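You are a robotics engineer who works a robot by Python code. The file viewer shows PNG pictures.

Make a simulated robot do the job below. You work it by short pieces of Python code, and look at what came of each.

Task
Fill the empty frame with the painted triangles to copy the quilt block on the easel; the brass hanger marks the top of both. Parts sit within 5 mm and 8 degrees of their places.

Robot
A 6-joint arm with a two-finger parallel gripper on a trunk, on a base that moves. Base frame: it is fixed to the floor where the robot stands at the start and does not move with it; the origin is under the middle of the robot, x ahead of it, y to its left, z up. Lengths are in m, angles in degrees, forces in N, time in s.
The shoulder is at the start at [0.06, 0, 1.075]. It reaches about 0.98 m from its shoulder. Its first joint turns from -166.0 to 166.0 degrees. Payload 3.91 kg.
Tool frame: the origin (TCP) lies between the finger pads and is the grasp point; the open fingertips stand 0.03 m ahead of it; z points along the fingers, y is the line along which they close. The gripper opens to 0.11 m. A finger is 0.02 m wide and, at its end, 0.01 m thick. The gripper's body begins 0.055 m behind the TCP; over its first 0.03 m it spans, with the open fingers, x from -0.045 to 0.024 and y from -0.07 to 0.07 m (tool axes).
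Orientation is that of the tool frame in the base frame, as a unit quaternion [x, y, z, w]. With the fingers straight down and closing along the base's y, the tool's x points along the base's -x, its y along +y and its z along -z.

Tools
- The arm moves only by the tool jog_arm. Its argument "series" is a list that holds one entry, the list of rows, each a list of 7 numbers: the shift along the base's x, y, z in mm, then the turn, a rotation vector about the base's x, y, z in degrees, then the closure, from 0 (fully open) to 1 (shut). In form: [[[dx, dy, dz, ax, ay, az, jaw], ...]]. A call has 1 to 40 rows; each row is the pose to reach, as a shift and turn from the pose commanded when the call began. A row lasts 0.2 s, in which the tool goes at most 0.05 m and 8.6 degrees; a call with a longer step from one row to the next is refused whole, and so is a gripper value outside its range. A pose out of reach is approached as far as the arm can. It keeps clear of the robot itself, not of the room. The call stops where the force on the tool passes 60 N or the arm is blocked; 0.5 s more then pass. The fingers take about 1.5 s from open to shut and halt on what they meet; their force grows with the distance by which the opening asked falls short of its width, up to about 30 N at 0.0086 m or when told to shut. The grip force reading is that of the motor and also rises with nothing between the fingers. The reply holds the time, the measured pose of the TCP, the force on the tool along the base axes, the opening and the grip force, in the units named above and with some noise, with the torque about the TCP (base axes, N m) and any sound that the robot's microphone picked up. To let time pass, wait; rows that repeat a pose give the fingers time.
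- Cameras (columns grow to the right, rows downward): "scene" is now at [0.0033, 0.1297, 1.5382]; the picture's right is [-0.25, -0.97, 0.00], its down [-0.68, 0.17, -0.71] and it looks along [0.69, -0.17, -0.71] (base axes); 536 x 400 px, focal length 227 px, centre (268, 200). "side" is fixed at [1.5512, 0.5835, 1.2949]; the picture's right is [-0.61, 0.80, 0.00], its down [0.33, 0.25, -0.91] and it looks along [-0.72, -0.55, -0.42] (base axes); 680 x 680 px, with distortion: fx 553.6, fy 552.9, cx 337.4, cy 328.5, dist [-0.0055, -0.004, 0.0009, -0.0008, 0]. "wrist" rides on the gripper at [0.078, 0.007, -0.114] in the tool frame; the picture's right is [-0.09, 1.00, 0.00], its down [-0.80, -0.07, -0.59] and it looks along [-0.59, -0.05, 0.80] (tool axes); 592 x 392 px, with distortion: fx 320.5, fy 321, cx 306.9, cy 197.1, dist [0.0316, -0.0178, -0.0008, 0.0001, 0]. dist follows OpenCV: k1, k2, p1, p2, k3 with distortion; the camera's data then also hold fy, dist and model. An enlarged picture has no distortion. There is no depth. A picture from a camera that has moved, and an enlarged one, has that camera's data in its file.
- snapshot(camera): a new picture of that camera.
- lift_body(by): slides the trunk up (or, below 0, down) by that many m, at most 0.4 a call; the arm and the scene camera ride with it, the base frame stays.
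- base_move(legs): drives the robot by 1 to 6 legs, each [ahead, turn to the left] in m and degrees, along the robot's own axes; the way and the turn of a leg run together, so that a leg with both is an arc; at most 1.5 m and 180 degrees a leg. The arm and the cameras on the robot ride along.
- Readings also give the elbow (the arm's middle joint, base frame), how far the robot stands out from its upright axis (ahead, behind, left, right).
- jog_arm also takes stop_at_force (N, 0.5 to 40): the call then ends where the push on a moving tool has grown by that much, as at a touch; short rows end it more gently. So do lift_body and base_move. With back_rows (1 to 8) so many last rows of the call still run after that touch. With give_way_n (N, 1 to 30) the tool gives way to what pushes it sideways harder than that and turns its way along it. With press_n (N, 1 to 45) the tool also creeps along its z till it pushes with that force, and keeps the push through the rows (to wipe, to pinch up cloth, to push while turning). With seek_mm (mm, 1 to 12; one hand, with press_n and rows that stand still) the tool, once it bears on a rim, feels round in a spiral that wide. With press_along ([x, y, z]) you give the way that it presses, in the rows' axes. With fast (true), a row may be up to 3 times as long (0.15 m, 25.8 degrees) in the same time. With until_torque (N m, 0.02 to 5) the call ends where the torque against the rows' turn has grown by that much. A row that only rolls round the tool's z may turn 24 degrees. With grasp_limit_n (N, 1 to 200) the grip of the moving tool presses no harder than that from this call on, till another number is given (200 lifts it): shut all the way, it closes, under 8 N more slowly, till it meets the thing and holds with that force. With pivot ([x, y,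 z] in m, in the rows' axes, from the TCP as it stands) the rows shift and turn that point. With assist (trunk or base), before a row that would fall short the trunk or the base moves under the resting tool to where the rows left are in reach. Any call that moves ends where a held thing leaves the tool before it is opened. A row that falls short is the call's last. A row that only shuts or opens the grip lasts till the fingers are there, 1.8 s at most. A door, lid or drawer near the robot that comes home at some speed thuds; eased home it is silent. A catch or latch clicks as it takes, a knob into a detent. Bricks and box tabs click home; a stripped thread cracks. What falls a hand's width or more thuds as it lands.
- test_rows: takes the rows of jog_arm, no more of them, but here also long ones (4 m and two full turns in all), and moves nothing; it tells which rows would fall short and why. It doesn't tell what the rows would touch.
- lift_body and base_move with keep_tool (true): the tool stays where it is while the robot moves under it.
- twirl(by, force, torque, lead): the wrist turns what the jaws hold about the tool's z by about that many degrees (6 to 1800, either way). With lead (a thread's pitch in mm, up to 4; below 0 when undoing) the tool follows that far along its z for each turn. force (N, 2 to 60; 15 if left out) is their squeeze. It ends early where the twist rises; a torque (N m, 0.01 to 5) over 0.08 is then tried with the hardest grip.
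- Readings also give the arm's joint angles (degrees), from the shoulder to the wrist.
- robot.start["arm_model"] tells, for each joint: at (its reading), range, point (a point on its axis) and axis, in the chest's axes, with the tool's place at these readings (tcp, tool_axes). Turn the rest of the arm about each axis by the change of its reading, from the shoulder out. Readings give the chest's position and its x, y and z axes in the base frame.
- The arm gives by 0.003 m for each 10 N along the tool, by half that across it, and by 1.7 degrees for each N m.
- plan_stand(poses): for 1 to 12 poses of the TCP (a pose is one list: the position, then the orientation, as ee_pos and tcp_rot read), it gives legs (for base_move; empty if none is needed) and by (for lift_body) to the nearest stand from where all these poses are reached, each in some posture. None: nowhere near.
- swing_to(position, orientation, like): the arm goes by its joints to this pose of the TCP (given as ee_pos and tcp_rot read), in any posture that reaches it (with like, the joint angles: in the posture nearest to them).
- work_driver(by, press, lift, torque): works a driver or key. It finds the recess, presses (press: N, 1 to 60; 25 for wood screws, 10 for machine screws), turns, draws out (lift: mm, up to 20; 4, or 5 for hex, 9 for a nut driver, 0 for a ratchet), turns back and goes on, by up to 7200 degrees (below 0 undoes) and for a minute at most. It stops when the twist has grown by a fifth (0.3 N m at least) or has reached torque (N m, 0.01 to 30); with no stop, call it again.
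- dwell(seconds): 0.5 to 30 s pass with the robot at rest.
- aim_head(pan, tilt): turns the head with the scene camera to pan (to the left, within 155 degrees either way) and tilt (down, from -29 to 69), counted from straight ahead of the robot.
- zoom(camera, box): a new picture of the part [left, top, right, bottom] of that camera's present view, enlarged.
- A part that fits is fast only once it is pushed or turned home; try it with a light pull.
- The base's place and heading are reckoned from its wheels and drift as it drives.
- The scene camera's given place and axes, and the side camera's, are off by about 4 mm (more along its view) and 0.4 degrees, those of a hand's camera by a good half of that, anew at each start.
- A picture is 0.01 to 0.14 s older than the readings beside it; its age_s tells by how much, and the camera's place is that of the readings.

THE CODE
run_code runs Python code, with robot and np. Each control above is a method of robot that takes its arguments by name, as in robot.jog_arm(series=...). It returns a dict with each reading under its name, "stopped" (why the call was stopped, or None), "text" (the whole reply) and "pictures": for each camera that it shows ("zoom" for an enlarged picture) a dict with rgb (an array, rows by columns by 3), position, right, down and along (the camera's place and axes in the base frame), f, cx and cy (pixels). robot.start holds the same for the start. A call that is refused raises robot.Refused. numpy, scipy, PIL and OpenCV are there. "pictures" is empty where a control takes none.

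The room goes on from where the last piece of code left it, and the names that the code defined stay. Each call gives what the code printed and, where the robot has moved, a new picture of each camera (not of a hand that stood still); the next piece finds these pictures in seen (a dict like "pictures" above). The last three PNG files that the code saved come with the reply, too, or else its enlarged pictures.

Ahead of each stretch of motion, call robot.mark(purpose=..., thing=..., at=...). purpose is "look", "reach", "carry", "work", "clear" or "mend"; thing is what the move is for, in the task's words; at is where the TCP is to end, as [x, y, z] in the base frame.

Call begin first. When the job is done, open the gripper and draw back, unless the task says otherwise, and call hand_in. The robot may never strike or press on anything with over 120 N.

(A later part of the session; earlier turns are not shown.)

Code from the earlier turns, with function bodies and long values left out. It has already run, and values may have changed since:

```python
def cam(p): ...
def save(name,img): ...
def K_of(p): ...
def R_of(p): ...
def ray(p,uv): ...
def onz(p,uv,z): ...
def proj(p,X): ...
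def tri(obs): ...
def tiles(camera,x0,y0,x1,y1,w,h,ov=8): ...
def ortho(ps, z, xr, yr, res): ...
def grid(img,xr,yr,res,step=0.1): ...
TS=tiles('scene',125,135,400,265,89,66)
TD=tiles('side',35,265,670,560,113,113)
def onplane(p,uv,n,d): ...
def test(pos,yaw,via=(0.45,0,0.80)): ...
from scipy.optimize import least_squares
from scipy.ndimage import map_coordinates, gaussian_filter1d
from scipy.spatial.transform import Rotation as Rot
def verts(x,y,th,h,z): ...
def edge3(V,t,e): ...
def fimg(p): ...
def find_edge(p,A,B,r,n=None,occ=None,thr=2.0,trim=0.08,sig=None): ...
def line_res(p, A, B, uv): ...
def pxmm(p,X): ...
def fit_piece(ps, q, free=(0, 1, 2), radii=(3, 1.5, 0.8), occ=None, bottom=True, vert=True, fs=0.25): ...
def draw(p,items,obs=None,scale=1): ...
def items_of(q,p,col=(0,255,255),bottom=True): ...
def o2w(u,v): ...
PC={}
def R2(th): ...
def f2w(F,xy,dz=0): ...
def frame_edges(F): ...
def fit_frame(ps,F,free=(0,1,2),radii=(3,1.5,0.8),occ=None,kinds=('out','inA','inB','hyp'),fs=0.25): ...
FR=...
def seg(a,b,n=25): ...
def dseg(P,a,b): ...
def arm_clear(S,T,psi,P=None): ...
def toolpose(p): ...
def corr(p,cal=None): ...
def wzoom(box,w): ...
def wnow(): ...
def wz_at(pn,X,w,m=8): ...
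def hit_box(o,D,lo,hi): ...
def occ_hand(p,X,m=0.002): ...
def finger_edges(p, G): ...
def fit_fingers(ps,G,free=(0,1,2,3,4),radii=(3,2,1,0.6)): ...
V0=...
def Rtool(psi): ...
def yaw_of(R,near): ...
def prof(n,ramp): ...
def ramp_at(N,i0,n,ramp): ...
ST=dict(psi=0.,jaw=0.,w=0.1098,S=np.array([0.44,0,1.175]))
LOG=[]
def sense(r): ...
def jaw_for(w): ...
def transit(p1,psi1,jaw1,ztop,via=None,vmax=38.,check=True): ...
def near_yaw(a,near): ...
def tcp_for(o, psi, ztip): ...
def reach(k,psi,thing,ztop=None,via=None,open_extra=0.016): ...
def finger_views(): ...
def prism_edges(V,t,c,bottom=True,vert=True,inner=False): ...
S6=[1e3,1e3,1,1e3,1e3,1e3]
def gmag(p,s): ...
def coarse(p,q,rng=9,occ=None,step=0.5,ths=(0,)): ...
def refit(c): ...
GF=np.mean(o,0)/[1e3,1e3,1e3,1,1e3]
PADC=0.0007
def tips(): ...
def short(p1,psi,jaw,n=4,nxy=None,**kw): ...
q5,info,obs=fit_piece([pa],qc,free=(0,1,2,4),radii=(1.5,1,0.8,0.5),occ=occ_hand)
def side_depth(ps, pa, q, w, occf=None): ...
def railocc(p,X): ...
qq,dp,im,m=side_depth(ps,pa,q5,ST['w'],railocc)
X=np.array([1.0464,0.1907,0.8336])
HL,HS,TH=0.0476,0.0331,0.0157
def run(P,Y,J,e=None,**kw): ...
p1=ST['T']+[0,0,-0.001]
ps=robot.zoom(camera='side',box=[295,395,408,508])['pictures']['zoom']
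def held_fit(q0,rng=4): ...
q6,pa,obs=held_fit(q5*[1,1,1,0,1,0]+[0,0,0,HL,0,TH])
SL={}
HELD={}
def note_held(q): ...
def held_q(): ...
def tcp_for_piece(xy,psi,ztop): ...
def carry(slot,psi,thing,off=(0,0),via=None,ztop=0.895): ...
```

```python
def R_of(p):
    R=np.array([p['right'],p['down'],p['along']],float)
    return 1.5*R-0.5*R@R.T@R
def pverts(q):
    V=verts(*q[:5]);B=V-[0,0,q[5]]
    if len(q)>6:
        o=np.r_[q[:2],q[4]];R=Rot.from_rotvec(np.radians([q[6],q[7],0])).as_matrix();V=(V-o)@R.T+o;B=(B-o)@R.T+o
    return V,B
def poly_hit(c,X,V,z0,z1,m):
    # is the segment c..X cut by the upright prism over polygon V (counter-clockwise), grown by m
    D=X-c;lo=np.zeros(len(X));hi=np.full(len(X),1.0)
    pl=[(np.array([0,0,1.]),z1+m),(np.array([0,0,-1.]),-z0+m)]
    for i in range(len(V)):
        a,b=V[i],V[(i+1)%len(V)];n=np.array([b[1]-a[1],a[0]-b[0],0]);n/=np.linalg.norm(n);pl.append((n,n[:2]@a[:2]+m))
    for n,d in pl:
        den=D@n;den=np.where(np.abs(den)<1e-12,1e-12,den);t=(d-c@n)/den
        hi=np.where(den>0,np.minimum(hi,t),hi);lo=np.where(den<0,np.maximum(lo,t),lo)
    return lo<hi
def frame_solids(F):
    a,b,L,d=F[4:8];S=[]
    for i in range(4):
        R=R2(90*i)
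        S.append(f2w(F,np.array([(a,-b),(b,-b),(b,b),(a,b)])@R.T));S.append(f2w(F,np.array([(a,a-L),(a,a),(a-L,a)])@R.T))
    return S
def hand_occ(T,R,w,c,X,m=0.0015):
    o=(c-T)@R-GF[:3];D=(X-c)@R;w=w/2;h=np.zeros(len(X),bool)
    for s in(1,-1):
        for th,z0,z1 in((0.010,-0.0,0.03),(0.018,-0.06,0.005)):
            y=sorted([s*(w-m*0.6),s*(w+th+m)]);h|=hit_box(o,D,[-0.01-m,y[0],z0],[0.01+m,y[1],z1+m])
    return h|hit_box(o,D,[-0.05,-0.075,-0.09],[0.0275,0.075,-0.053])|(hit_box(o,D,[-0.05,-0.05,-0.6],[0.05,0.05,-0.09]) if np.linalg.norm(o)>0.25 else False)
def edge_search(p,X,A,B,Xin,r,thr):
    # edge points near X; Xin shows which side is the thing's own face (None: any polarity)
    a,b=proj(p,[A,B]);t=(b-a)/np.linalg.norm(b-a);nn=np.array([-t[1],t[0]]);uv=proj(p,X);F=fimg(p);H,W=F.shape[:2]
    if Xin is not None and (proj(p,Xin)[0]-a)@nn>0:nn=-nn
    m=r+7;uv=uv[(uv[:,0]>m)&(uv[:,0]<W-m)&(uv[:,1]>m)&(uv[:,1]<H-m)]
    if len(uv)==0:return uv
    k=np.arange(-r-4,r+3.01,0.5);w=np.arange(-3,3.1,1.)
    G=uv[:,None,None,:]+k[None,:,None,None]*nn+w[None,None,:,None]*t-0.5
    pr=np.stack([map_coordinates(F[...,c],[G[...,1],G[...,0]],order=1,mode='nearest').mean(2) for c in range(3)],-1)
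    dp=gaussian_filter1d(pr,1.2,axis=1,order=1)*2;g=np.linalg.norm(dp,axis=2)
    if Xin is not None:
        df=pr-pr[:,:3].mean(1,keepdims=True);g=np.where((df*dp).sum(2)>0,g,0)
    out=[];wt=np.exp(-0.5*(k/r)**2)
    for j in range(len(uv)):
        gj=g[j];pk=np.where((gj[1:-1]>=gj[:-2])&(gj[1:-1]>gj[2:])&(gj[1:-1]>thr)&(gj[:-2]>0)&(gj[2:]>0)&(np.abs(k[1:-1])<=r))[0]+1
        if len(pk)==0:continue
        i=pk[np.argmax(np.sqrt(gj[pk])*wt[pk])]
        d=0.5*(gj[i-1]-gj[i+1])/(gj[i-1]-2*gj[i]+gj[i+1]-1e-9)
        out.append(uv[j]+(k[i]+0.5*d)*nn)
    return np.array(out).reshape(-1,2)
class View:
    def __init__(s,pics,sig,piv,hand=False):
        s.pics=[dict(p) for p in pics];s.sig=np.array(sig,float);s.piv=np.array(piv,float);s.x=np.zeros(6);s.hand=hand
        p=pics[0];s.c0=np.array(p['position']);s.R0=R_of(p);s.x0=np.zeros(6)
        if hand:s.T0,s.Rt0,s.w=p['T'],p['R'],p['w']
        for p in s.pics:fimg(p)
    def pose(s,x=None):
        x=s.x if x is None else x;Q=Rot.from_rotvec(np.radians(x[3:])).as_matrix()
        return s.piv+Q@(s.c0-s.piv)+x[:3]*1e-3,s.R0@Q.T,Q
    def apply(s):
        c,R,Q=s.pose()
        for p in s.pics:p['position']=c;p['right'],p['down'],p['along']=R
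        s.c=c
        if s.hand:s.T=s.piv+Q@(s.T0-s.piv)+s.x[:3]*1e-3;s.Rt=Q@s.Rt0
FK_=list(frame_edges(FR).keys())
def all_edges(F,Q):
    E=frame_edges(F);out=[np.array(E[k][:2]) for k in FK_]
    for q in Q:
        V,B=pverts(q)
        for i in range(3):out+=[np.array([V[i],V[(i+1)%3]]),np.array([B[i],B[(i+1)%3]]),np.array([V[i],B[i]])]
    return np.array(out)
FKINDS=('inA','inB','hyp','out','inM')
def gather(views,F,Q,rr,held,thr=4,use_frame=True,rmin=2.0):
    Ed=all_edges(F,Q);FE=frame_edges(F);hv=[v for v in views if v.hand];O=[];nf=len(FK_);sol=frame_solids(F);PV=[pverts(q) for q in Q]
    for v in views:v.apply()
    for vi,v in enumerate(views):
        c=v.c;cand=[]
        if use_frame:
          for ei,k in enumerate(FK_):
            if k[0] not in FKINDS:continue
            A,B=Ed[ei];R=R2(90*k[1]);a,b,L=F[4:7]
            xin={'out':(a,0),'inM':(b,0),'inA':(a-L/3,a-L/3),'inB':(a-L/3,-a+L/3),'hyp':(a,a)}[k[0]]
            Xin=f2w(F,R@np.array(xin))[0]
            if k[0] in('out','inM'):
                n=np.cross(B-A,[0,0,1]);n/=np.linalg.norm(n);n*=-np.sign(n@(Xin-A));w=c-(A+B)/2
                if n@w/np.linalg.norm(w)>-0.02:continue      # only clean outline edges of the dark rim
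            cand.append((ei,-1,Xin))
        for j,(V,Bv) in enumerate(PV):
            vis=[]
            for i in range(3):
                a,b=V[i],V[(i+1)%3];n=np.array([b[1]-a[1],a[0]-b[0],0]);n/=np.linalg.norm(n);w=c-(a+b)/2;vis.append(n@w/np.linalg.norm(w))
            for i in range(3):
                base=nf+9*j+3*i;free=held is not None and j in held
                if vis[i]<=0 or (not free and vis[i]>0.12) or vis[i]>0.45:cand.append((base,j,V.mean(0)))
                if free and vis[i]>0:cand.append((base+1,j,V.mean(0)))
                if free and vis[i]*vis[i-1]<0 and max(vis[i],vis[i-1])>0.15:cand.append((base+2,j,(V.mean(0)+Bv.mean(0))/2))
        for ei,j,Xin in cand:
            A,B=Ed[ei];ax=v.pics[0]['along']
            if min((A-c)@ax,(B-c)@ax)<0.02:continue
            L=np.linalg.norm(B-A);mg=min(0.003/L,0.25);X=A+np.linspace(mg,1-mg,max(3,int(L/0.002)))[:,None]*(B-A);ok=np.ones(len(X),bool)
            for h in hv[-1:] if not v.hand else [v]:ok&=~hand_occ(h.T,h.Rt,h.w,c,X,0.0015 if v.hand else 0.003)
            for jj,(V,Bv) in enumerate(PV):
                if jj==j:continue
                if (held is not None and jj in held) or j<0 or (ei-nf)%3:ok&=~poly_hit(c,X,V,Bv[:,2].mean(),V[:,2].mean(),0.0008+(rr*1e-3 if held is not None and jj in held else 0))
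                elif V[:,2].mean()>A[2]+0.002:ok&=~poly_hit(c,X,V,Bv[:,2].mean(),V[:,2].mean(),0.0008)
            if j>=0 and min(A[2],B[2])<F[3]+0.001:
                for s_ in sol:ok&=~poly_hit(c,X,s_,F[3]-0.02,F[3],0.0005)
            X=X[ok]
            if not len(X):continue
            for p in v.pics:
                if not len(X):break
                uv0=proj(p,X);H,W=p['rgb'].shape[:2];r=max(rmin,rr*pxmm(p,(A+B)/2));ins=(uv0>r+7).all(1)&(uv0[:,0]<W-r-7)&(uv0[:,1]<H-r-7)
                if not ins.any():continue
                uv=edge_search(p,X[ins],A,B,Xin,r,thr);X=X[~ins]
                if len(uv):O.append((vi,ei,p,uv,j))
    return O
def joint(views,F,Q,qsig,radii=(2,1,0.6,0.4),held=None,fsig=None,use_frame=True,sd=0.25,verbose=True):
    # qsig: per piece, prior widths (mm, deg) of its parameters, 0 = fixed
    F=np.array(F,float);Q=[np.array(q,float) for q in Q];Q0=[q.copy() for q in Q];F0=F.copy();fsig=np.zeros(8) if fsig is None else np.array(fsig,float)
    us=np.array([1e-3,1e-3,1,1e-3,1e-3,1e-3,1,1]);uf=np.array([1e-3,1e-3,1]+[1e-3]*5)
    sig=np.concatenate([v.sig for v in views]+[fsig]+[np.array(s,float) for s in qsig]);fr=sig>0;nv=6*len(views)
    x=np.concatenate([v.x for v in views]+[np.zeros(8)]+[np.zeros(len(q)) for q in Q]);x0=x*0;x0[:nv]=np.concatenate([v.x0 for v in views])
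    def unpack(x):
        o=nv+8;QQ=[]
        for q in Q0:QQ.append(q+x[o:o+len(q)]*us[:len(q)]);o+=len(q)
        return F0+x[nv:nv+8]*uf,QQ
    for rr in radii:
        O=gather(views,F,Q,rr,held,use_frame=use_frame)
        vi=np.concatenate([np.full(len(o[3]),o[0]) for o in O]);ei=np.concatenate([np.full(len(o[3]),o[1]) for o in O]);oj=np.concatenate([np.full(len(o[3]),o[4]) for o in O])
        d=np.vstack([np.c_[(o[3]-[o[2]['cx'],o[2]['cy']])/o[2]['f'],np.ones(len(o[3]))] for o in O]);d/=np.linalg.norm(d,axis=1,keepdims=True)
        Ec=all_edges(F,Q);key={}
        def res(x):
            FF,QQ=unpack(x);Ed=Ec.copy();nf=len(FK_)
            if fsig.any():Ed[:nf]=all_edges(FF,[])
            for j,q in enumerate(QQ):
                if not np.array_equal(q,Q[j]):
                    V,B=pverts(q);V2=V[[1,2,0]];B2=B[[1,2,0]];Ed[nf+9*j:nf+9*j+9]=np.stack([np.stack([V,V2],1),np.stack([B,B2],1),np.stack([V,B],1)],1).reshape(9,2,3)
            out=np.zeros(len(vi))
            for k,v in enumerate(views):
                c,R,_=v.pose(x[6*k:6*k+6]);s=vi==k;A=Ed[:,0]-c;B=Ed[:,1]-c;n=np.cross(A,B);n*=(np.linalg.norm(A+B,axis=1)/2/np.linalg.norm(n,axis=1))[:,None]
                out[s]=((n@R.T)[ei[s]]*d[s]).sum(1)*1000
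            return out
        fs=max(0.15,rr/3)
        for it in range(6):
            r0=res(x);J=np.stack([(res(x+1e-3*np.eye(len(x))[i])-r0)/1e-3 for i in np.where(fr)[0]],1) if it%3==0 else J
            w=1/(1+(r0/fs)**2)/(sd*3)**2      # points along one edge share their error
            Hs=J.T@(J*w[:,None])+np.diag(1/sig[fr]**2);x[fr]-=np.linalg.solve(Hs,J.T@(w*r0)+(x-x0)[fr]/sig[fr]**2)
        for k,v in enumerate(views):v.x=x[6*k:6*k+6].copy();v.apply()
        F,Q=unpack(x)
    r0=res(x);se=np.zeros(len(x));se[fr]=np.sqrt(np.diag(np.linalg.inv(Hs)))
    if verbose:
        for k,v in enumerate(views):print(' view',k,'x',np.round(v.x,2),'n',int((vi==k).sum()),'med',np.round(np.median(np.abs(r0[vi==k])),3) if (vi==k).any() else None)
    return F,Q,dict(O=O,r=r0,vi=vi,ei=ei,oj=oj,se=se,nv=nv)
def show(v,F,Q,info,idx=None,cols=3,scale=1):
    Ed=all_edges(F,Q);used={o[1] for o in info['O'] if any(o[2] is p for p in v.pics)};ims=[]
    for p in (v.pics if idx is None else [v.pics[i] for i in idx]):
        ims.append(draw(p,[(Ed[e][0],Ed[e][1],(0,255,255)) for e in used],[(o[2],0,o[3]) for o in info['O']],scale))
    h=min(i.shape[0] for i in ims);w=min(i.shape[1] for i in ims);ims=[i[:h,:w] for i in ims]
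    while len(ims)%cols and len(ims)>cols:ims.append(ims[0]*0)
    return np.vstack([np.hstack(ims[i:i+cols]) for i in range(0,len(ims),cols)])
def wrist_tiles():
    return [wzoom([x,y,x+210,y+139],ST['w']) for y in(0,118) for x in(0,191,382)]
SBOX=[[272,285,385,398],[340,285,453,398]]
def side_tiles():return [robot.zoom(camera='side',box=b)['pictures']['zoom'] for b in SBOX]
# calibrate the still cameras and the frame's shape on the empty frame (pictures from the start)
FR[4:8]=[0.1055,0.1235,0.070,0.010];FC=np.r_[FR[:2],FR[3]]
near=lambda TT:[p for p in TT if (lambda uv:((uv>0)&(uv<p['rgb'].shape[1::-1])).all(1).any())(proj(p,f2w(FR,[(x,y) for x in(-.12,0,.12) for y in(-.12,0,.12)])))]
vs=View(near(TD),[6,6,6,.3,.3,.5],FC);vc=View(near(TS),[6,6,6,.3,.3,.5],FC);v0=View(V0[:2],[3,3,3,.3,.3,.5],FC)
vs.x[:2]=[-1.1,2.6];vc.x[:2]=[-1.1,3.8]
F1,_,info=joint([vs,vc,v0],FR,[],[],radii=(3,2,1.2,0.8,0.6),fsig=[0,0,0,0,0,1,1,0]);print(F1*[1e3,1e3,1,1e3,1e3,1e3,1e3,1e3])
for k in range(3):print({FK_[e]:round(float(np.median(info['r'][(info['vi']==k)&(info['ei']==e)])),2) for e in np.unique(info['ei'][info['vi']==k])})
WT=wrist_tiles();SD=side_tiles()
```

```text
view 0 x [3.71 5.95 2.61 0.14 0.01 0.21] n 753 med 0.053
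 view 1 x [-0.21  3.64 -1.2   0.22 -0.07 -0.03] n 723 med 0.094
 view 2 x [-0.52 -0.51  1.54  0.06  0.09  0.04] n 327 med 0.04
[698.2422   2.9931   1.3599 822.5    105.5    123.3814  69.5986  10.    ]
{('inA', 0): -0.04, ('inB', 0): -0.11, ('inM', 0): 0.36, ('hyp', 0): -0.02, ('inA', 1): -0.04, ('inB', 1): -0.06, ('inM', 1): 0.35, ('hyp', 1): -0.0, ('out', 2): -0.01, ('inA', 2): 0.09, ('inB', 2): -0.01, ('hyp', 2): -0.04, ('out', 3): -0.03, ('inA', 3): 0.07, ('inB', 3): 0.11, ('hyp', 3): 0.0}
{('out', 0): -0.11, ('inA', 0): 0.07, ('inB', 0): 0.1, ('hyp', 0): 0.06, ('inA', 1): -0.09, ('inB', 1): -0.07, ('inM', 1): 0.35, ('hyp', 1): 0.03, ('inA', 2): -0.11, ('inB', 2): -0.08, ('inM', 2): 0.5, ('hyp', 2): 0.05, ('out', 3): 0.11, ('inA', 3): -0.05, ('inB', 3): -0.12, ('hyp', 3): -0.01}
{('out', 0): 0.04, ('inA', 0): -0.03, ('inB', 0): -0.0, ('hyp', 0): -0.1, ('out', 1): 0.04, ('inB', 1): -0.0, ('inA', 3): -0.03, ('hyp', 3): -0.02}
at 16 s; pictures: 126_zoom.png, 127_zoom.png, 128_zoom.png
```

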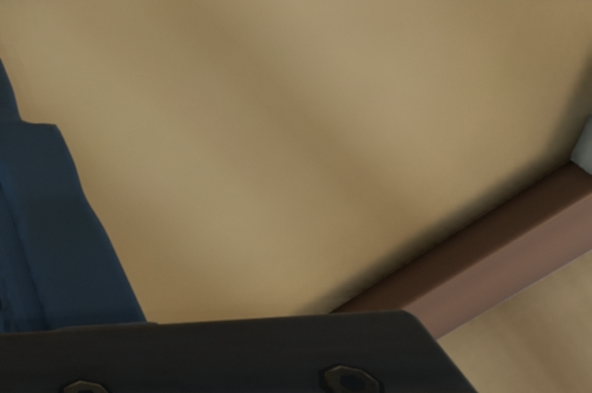

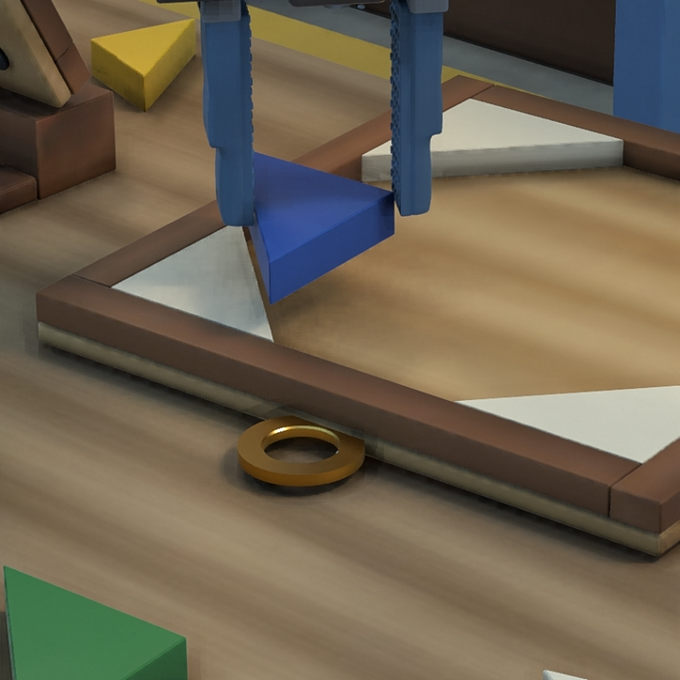

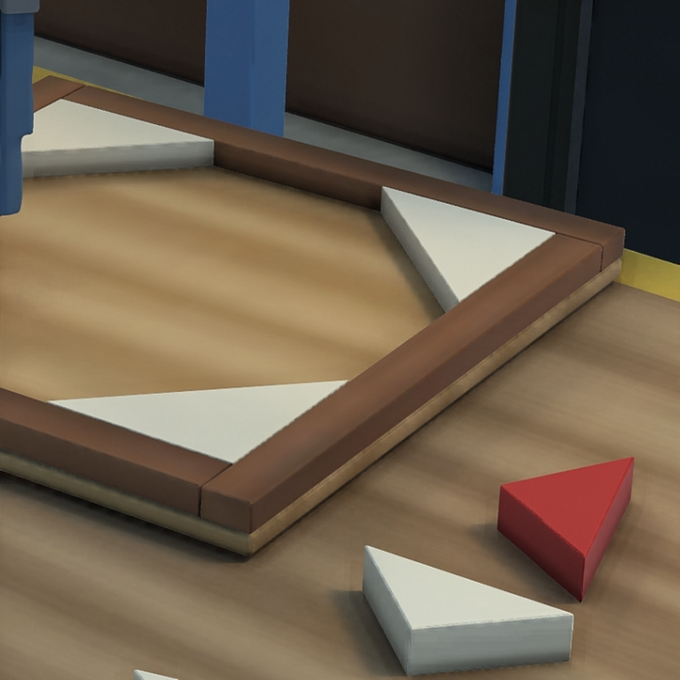

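```python
FR[5:7]=F1[5:7];FKINDS=('inA','inB','hyp','out');SX=vs.x.copy()
def mkviews(WT,SD):
    vw=View(WT,[2,2,2,.3,.3,.3],tips(),hand=True);v2=View(SD,[.5,.5,.3,.03,.03,.1],FC);v2.x=SX.copy();v2.x0=SX.copy();return vw,v2
vw,v2=mkviews(WT,SD)
# held piece relative to the hand camera first
qh=np.r_[held_q(),0,0]
_,_,i0=joint([vw],FR,[qh],[np.zeros(8)],radii=(0.6,),held=[0],use_frame=False,verbose=False) if False else (0,0,0)
F_,Q_,info=joint([vw,v2],FR,[qh],[[4,4,2,1,3,1,1,1]],radii=(5,4,2.5,1.5,1,0.6,0.4),held=[0])
print(Q_[0]*np.r_[S6,1,1],info['se'][info['nv']+8:])
def in_frame(q):return np.r_[(q[:2]-FR[:2])@R2(FR[2])*1e3,q[2]-FR[2],(q[4]-FR[3])*1e3]
def vtips(v):return v.T+v.Rt@(GF[:3]+[0,0,0.03])
print('in frame',in_frame(Q_[0]),'in hand',vw.Rt.T@(np.r_[Q_[0][:2],Q_[0][4]]-vtips(vw))*1e3)
save('a.png',show(vw,FR,Q_,info));save('b.png',show(v2,FR,Q_,info,idx=[0],scale=2))
```

```text
view 0 x [ 2.34 -0.29  2.98 -0.07 -0.11 -0.01] n 192 med 0.1
 view 1 x [3.76 5.93 2.68 0.14 0.01 0.21] n 714 med 0.046
[753.7134 -50.0845 136.288   48.1526 850.632   15.1877  -0.2398   0.6466] [0.2676 0.238  0.2456 0.287  0.1886 0.2433 0.4292 0.3751]
in frame [ 54.196  -54.3791 134.9281  28.132 ] in hand [-0.7923  0.0402 -3.3999]
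at 16 s; pictures: a.png, b.png
```

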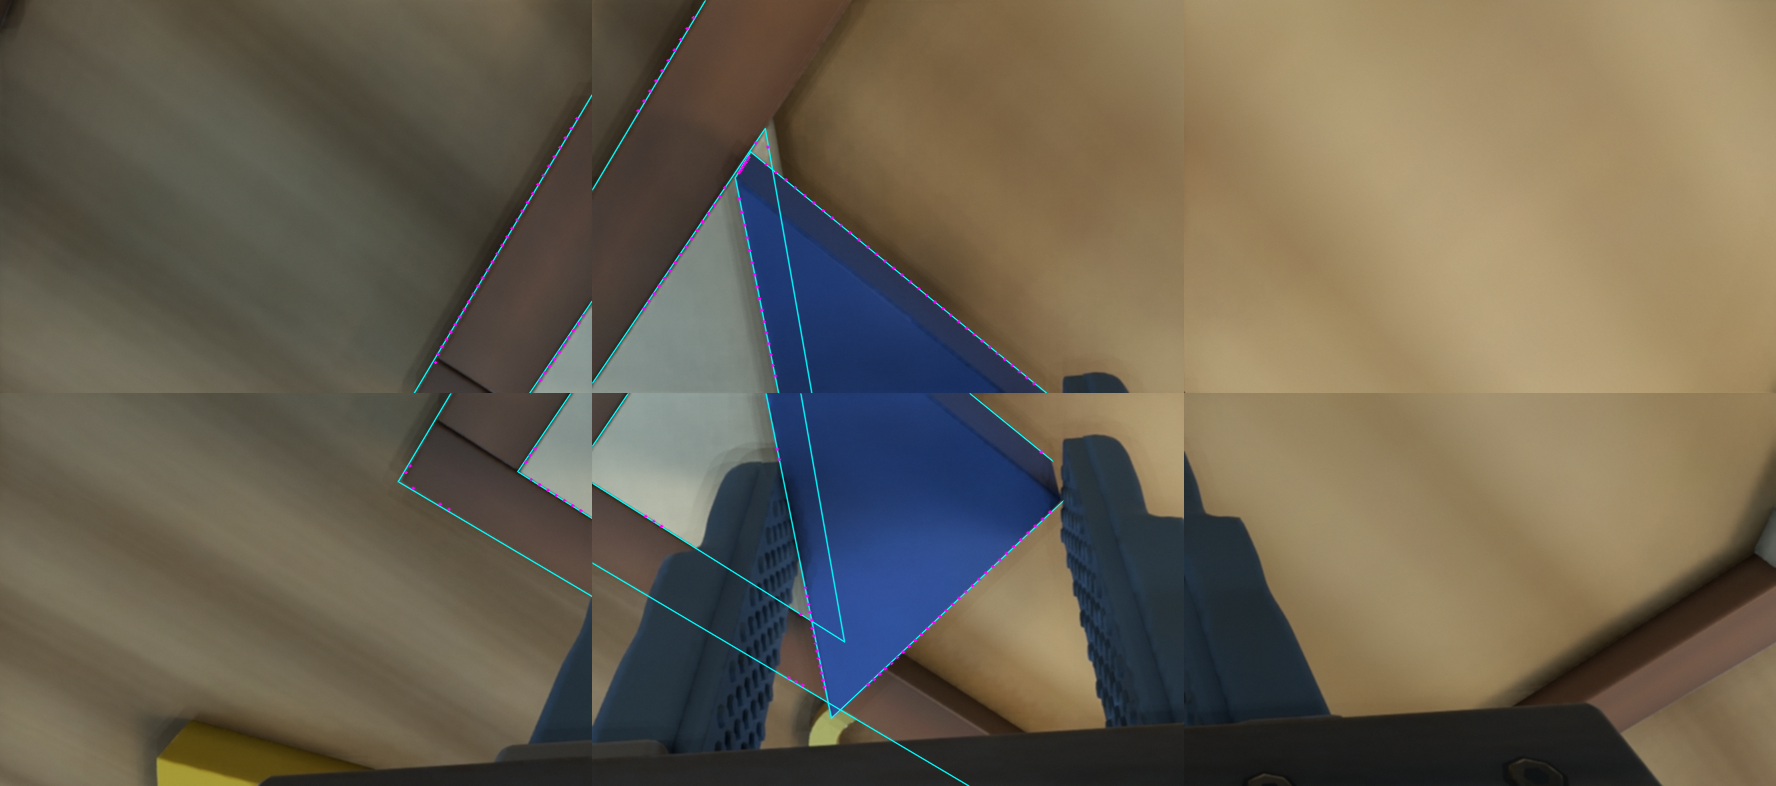

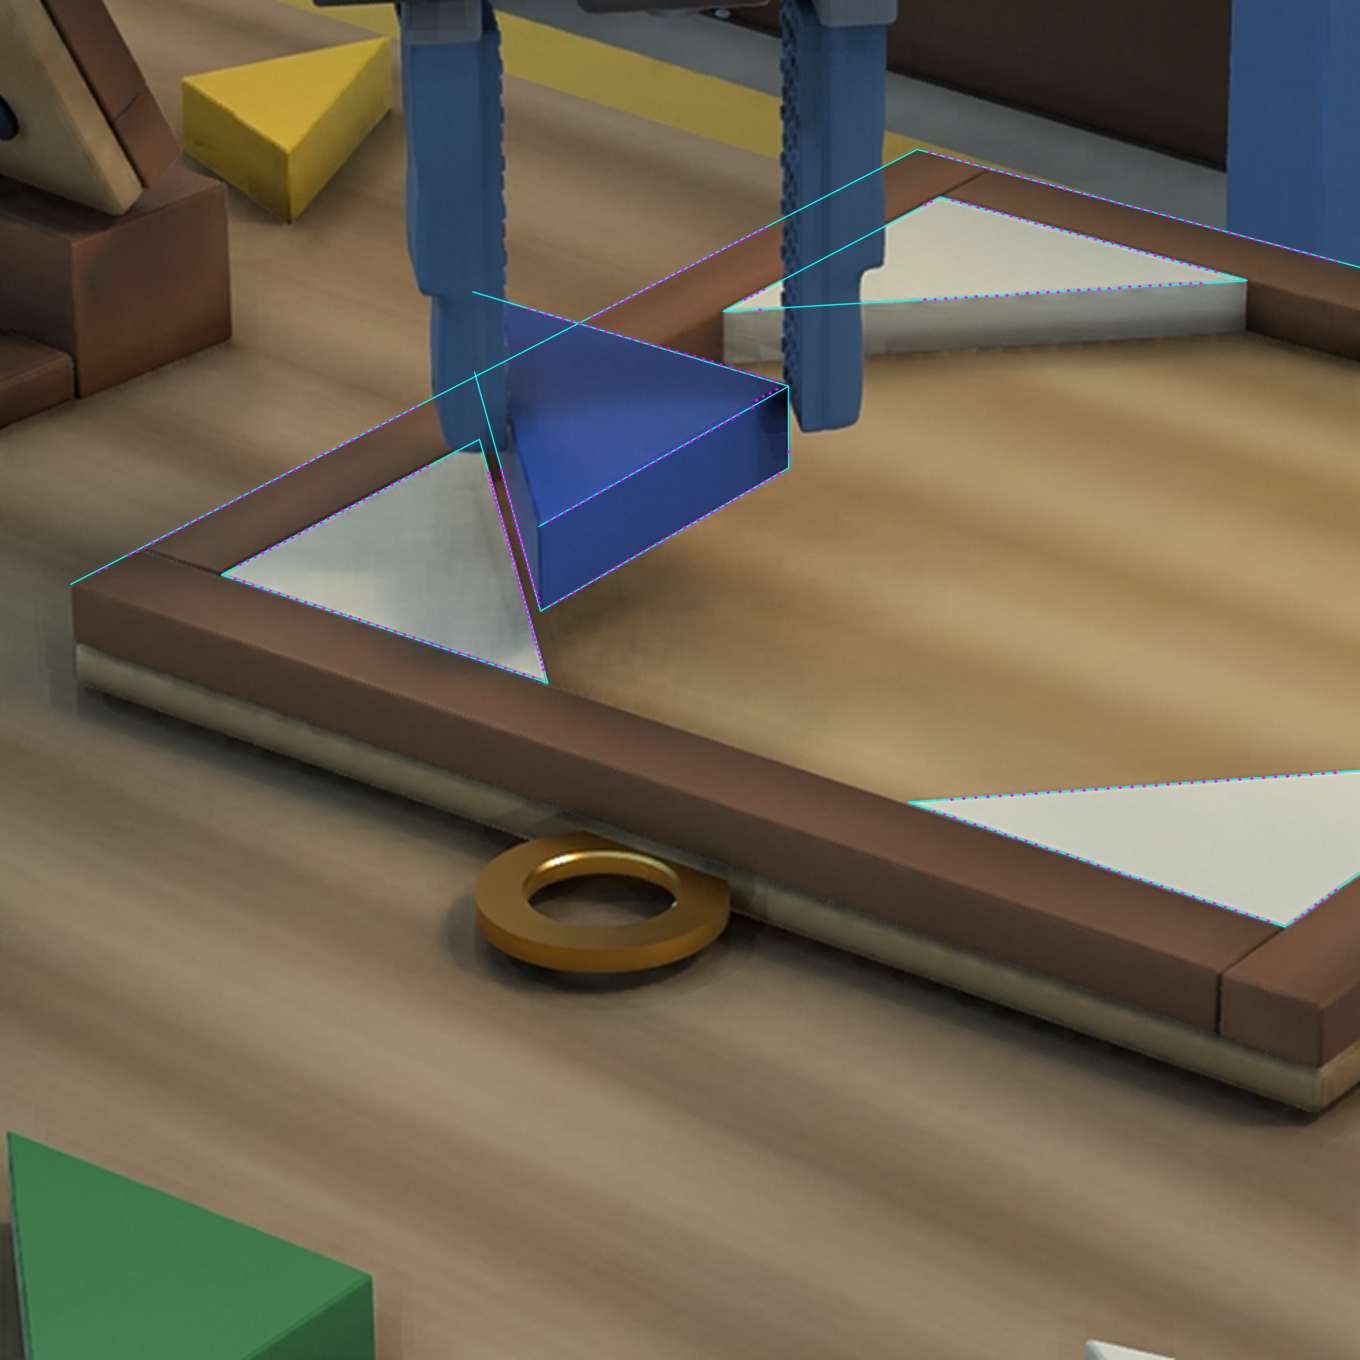

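```python
# pad depth from the side picture
E=finger_edges(dict(T=vw.T,R=vw.Rt,w=ST['w']+PADC),GF);p_=vw.pics[4]
X,gap=tri([(v2.pics[0],(802/2,433/2)),(p_,proj(p_,E['tip',1][0])[0])]);print('pad corner',X,gap,E['tip',1][0],'grip depth',(Q_[0][4]-X[2])*1e3)
def lower(cur,way,th,hold=1,jaw=1.0,**kw):
    # cur: x,y,theta,z of the held piece in the frame (mm); way: list of (x,y,z); th: final angle
    P=[];Y=[];n=len(way)
    for i,w in enumerate(way):
        dth=(th-cur[2])*min(1,(i+1)/2);d=np.r_[R2(FR[2])@(np.array(w[:2])-cur[:2]),w[2]-cur[3]]*1e-3
        P.append(ST['T']+d);Y.append(ST['psi']+dth)
    P+=[P[-1]]*hold;Y+=[Y[-1]]*hold
    return run(np.array(P),np.array(Y),np.full(len(P),jaw),**kw)
cur=in_frame(Q_[0]);note=dict(cur=cur)
r=lower(cur,[(53.4,-53.4,26),(52.4,-52.4,21),(52.3,-52.3,15.5),(52.6,-52.6,11),(53.1,-53.1,8),(53.3,-53.3,6.9)],135)
WT2=wrist_tiles();SD2=side_tiles()
def q_from(c,h,t=0.0155):return np.r_[f2w(FR,np.array(c[:2])*1e-3)[0,:2],c[2]+FR[2],h,FR[3]+c[3]*1e-3,t,0,0]
def mkviews(WT,SD,q=None,d=None):
    vw=View(WT,[2,2,2,.3,.3,.3],tips(),hand=True);v2=View(SD,[.5,.5,.3,.03,.03,.1],FC);v2.x=SX.copy();v2.x0=SX.copy()
    if q is not None:vw.x[:3]=(np.r_[q[:2],q[4]]-tips()-Rtool(ST['psi'])@d)*1e3;vw.x0=vw.x.copy()
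    return vw,v2
dh=vw.Rt.T@(np.r_[Q_[0][:2],Q_[0][4]]-vtips(vw))
q0=q_from([53.3,-53.3,135,6.9],0.04815)
vw2,v22=mkviews(WT2,SD2,q0,dh)
F_,Q2,info=joint([vw2,v22],FR,[q0],[[4,4,2,1,3,1,1,1]],radii=(2,1.5,1,0.6,0.4),held=[0])
print(Q2[0]*np.r_[S6,1,1]);print('in frame',in_frame(Q2[0]),'in hand',vw2.Rt.T@(np.r_[Q2[0][:2],Q2[0][4]]-vtips(vw2))*1e3)
save('a.png',show(vw2,FR,Q2,info));save('b.png',show(v22,FR,Q2,info,idx=[0],scale=2))
```

```text
pad corner [ 0.7425 -0.0261  0.8463] [0.2, 0.2] [ 0.7423 -0.0269  0.8473] grip depth 4.375600536099422
rows 7 t 17.9 stop None err cam [-1.    1.75  0.7 ] ee-cam [1.2 0.5 0.1] rot [ 0.17  0.18 -0.35] w 0.048 gf 7.7 F [0.2, -0.1, -0.3] chest z 1.1744 q7 -54.1
 view 0 x [ 2.78 -0.29  3.57 -0.04 -0.06  0.08] n 208 med 0.088
 view 1 x [3.76 5.92 2.68 0.13 0.01 0.22] n 664 med 0.046
[752.5128 -47.1717 136.0801  48.3564 830.3396  15.3092  -0.2429   0.6987]
in frame [ 53.0648 -51.4387 134.7203   7.8396] in hand [-1.0425 -0.026  -3.0524]
at 18 s; pictures: scene, wrist, side, a.png, b.png
```

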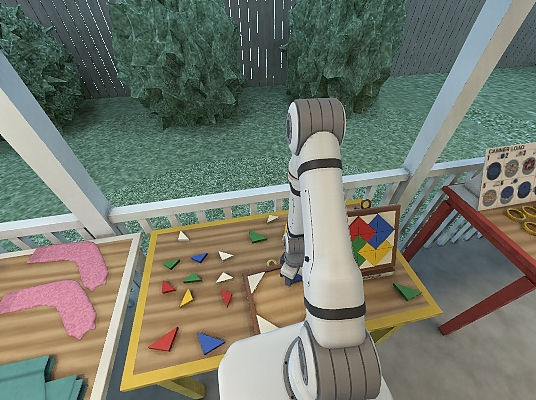

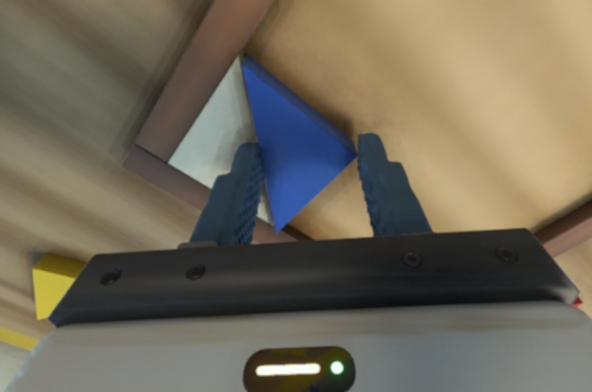

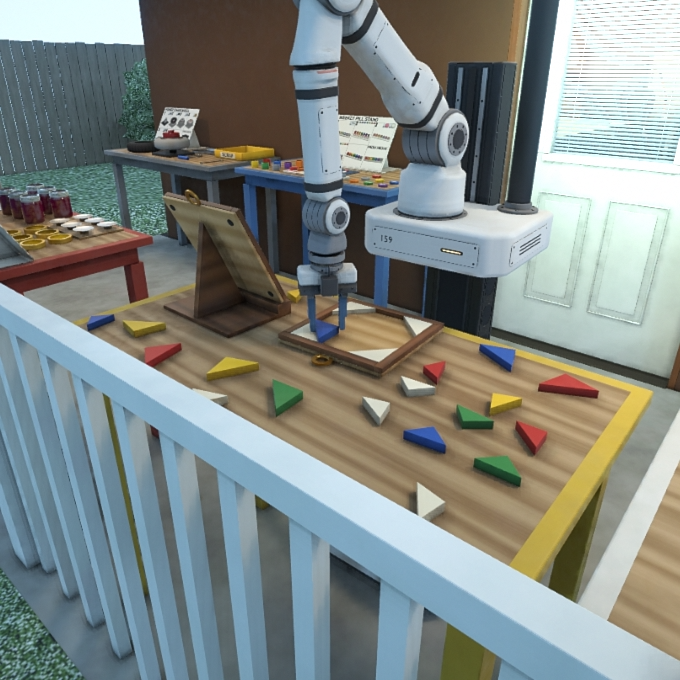

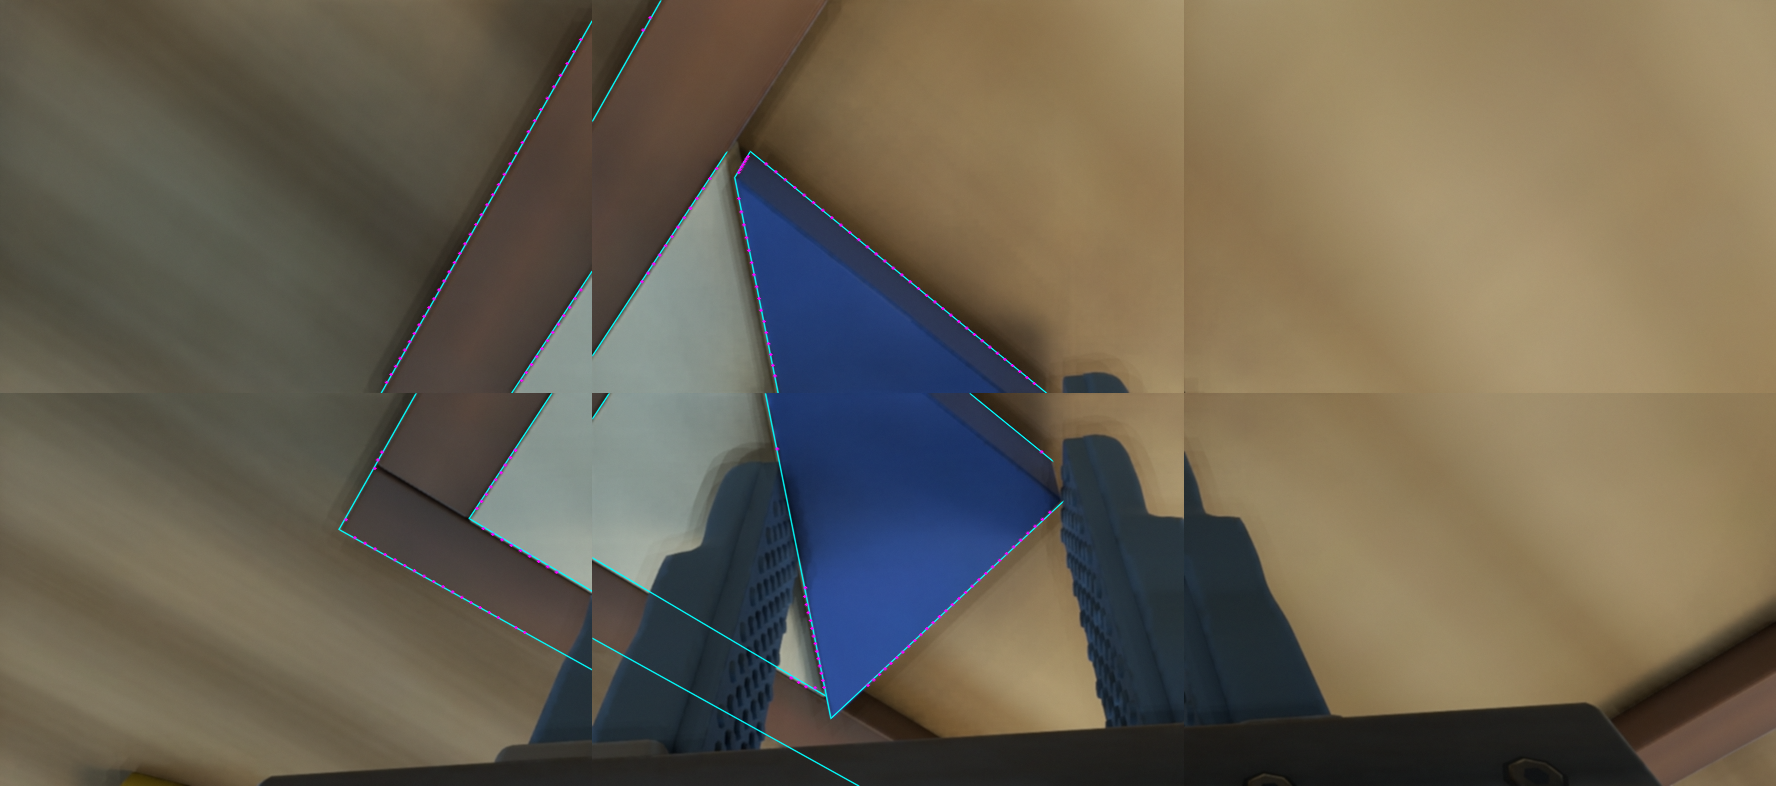

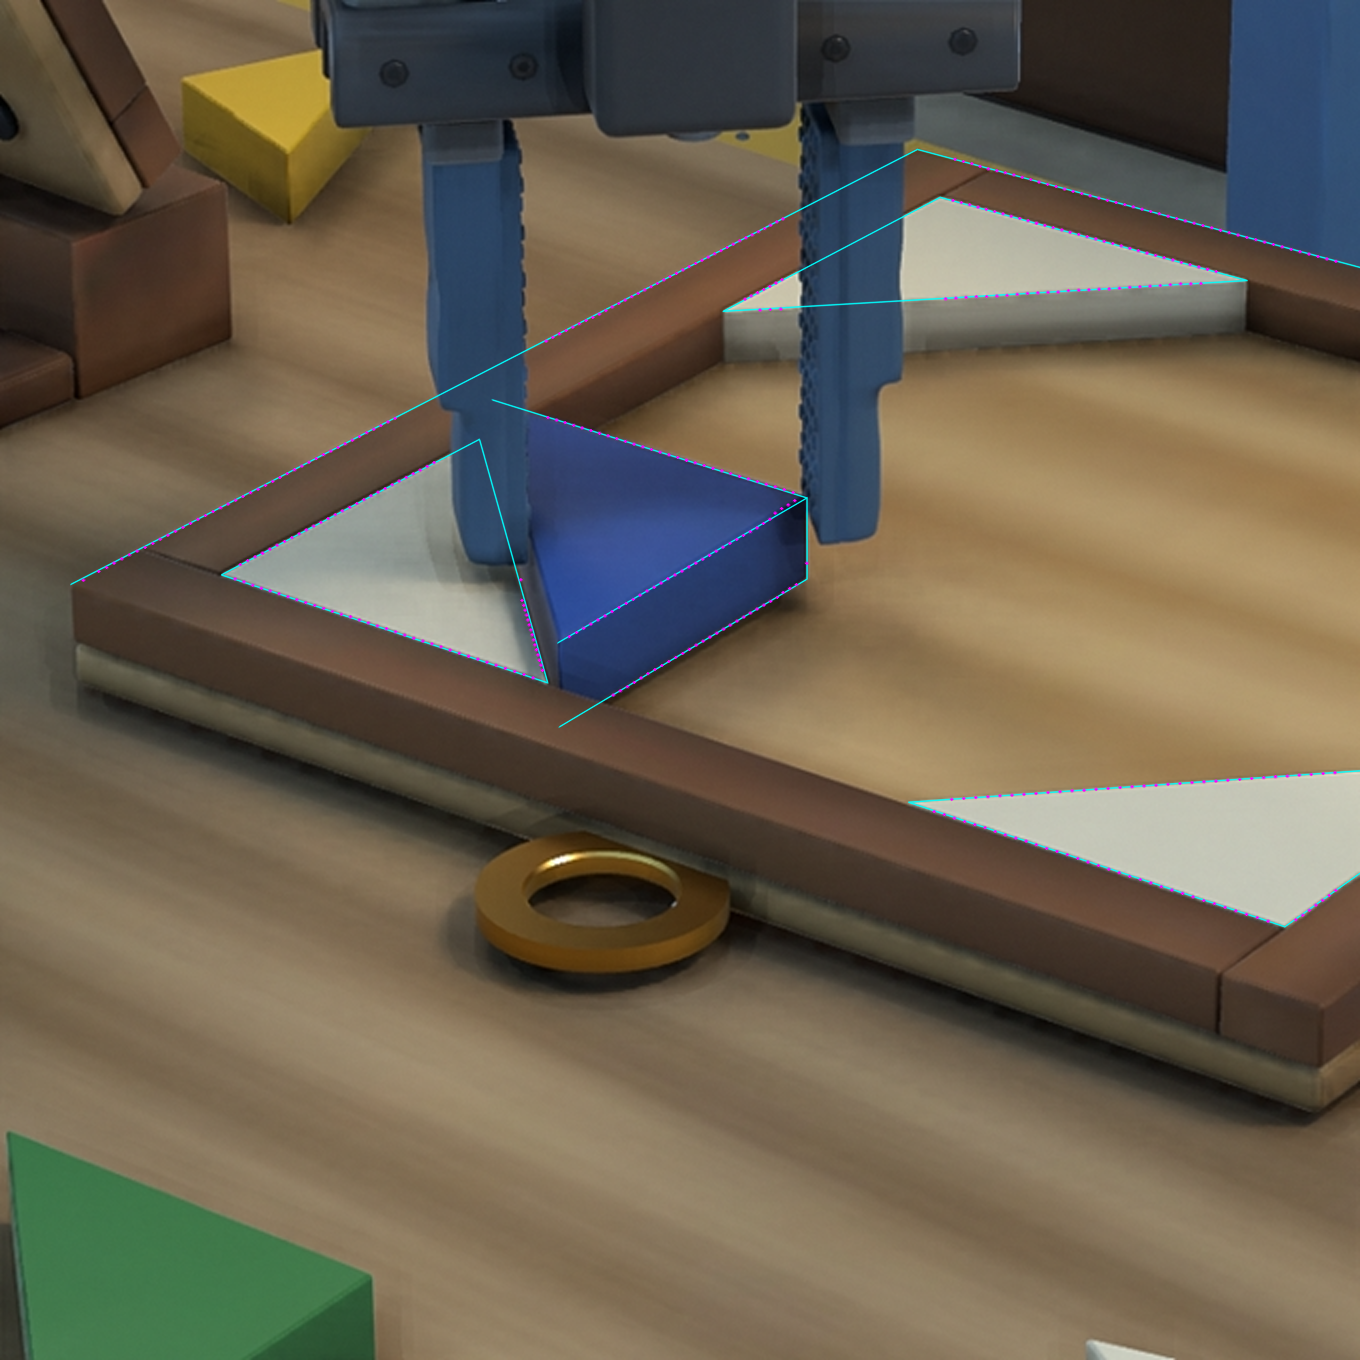

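```python
print(ST['r']['text'])
AM=robot.start['arm_model']
def fk(qs):
    R=np.eye(3);t=np.zeros(3)
    for a0,q,p,ax in zip(AM['at'],qs,AM['point'],AM['axis']):
        ax=np.array(ax)
        if not ax.any():continue
        Q=Rot.from_rotvec(ax/np.linalg.norm(ax)*np.radians(q-a0)).as_matrix();p=np.array(p)
        t=t+R@(p-Q@p);R=R@Q
    return R@AM['tcp']+t,R@np.array(AM['tool_axes']).T
X,R=fk(ST['r']['joint angles']);print(X+ST['r']['chest position'],R,ST['T'])
for l in LOG:print(l)
```

```text
clock: 17.9
ee_pos: [0.7499, -0.049, 0.8534]
tcp_rot: [-0.392, 0.92, 0.002, -0.001]
force: [0.2, -0.1, -0.3]
ft_torque: [0.02, 0.02, 0.03]
gripper_width: 0.048
grasp_force: 7.7
joint angles: [9.4, 45.1, 0.0, 140.0, -1.1, -4.9, -54.1]
elbow: [0.7451, -0.0517, 1.4306]
joints allow a turn about the tool's z of: [230.0, -120.0]
trunk travel left (down, up): [-0.6, 0.01]
robot x, y, heading: [0.3791, 0.0027, 0.2]
stands out: [0.449, 0.26, 0.263, 0.263]
chest position: [0.3805, -0.0007, 1.1744]
chest axes: [[1.0, 0.0047, -0.0001], [-0.0047, 1.0, -0.0001], [0.0001, 0.0001, 1.0]]
head pan, tilt: [-14.3, 44.9]
[ 0.7503 -0.0517  0.8532] [[-0.6972 -0.7169 -0.0031]
 [-0.7169  0.6972  0.0021]
 [ 0.0006  0.0037 -1.    ]] [ 0.7487 -0.0495  0.8533]
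(array([1.0472, 0.2272, 0.8642]), np.float64(-18.737386801078813), array([1.0454, 0.2258, 0.8626]), array([1.0464, 0.2282, 0.8634]), array([-0.1444, -0.1724,  0.2283]))
(array([1.0444, 0.2215, 0.8404]), np.float64(-18.84329526370425), array([1.0446, 0.223 , 0.842 ]), array([1.0453, 0.2249, 0.843 ]), array([-0.0434,  0.3761, -0.1785]))
(array([1.0446, 0.223 , 0.841 ]), np.float64(-19.02126879785976), array([1.0453, 0.2242, 0.841 ]), array([1.0449, 0.2245, 0.8405]), array([-0.1852, -0.0902,  0.0909]), array([ 0.  ,  0.  , -1.  , -0.08, -0.2 ,  0.  ,  1.  ]))
(array([ 0.7516, -0.05  ,  0.8754]), np.float64(46.21568160934848), array([ 0.7506, -0.0523,  0.8738]), array([ 0.7507, -0.0512,  0.8738]), array([ 0.2293,  0.2955, -0.0492]), array([-293.692, -274.221,   34.341,    0.   ,    0.   ,   65.146,    1.   ]))
(array([ 0.7497, -0.0513,  0.8526]), np.float64(46.23825094039444), array([ 0.7487, -0.0495,  0.8533]), array([ 0.7499, -0.049 ,  0.8534]), array([ 0.1748,  0.1823, -0.3473]), array([ -0.921,   1.058, -21.232,   0.   ,   0.   ,   0.072,   1.   ]))
at 18 s; pictures: none, as the robot has not moved
```

```python
cur=in_frame(Q2[0])
r=lower(cur,[(53.2,-52.5,7.3),(53.3,-53.3,6.7)],135);print(r['joint angles'])
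def look_held(c,h,radii=(2,1.5,1,0.6,0.4),others=[],sig=(4,4,2,0.3,3,0.2,1,1)):
    WT=wrist_tiles();SD=side_tiles();q0=q_from(c,h,0.0153)
    vw,v2=mkviews(WT,SD,q0,dh)
    F_,Q,info=joint([vw,v2],FR,[q0]+others,[sig]+[np.zeros(8)]*len(others),radii=radii,held=[0])
    print(' piece h,t,tilt',np.round(Q[0][[3,5,6,7]]*[1e3,1e3,1,1],2),'in frame',np.round(in_frame(Q[0]),2),'in hand',np.round(vw.Rt.T@(np.r_[Q[0][:2],Q[0][4]]-vtips(vw))*1e3,2))
    return vw,v2,Q,info
vw3,v23,Q3,info=look_held([53.3,-53.3,135,6.7],0.0482)
```

```text
rows 3 t 18.5 stop None err cam [ 1.46 -1.22  2.19] ee-cam [-0.1  1.9 -2.1] rot [0.15 0.31 0.38] w 0.048 gf 7.7 F [-0.6, 0.8, -1.0] chest z 1.1745 q7 -54.7
[9.7, 45.2, 0.0, 139.8, -1.4, -4.7, -54.7]
 view 0 x [ 1.64  0.88  2.07 -0.06 -0.08  0.02] n 202 med 0.079
 view 1 x [3.8  5.92 2.69 0.13 0.01 0.22] n 642 med 0.042
 piece h,t,tilt [48.32 15.31 -0.24  0.63] in frame [ 53.5  -53.38 135.35   7.36] in hand [-1.   -0.02 -3.03]
at 19 s; pictures: scene, wrist, side, 147_zoom.png, 148_zoom.png, 149_zoom.png
```

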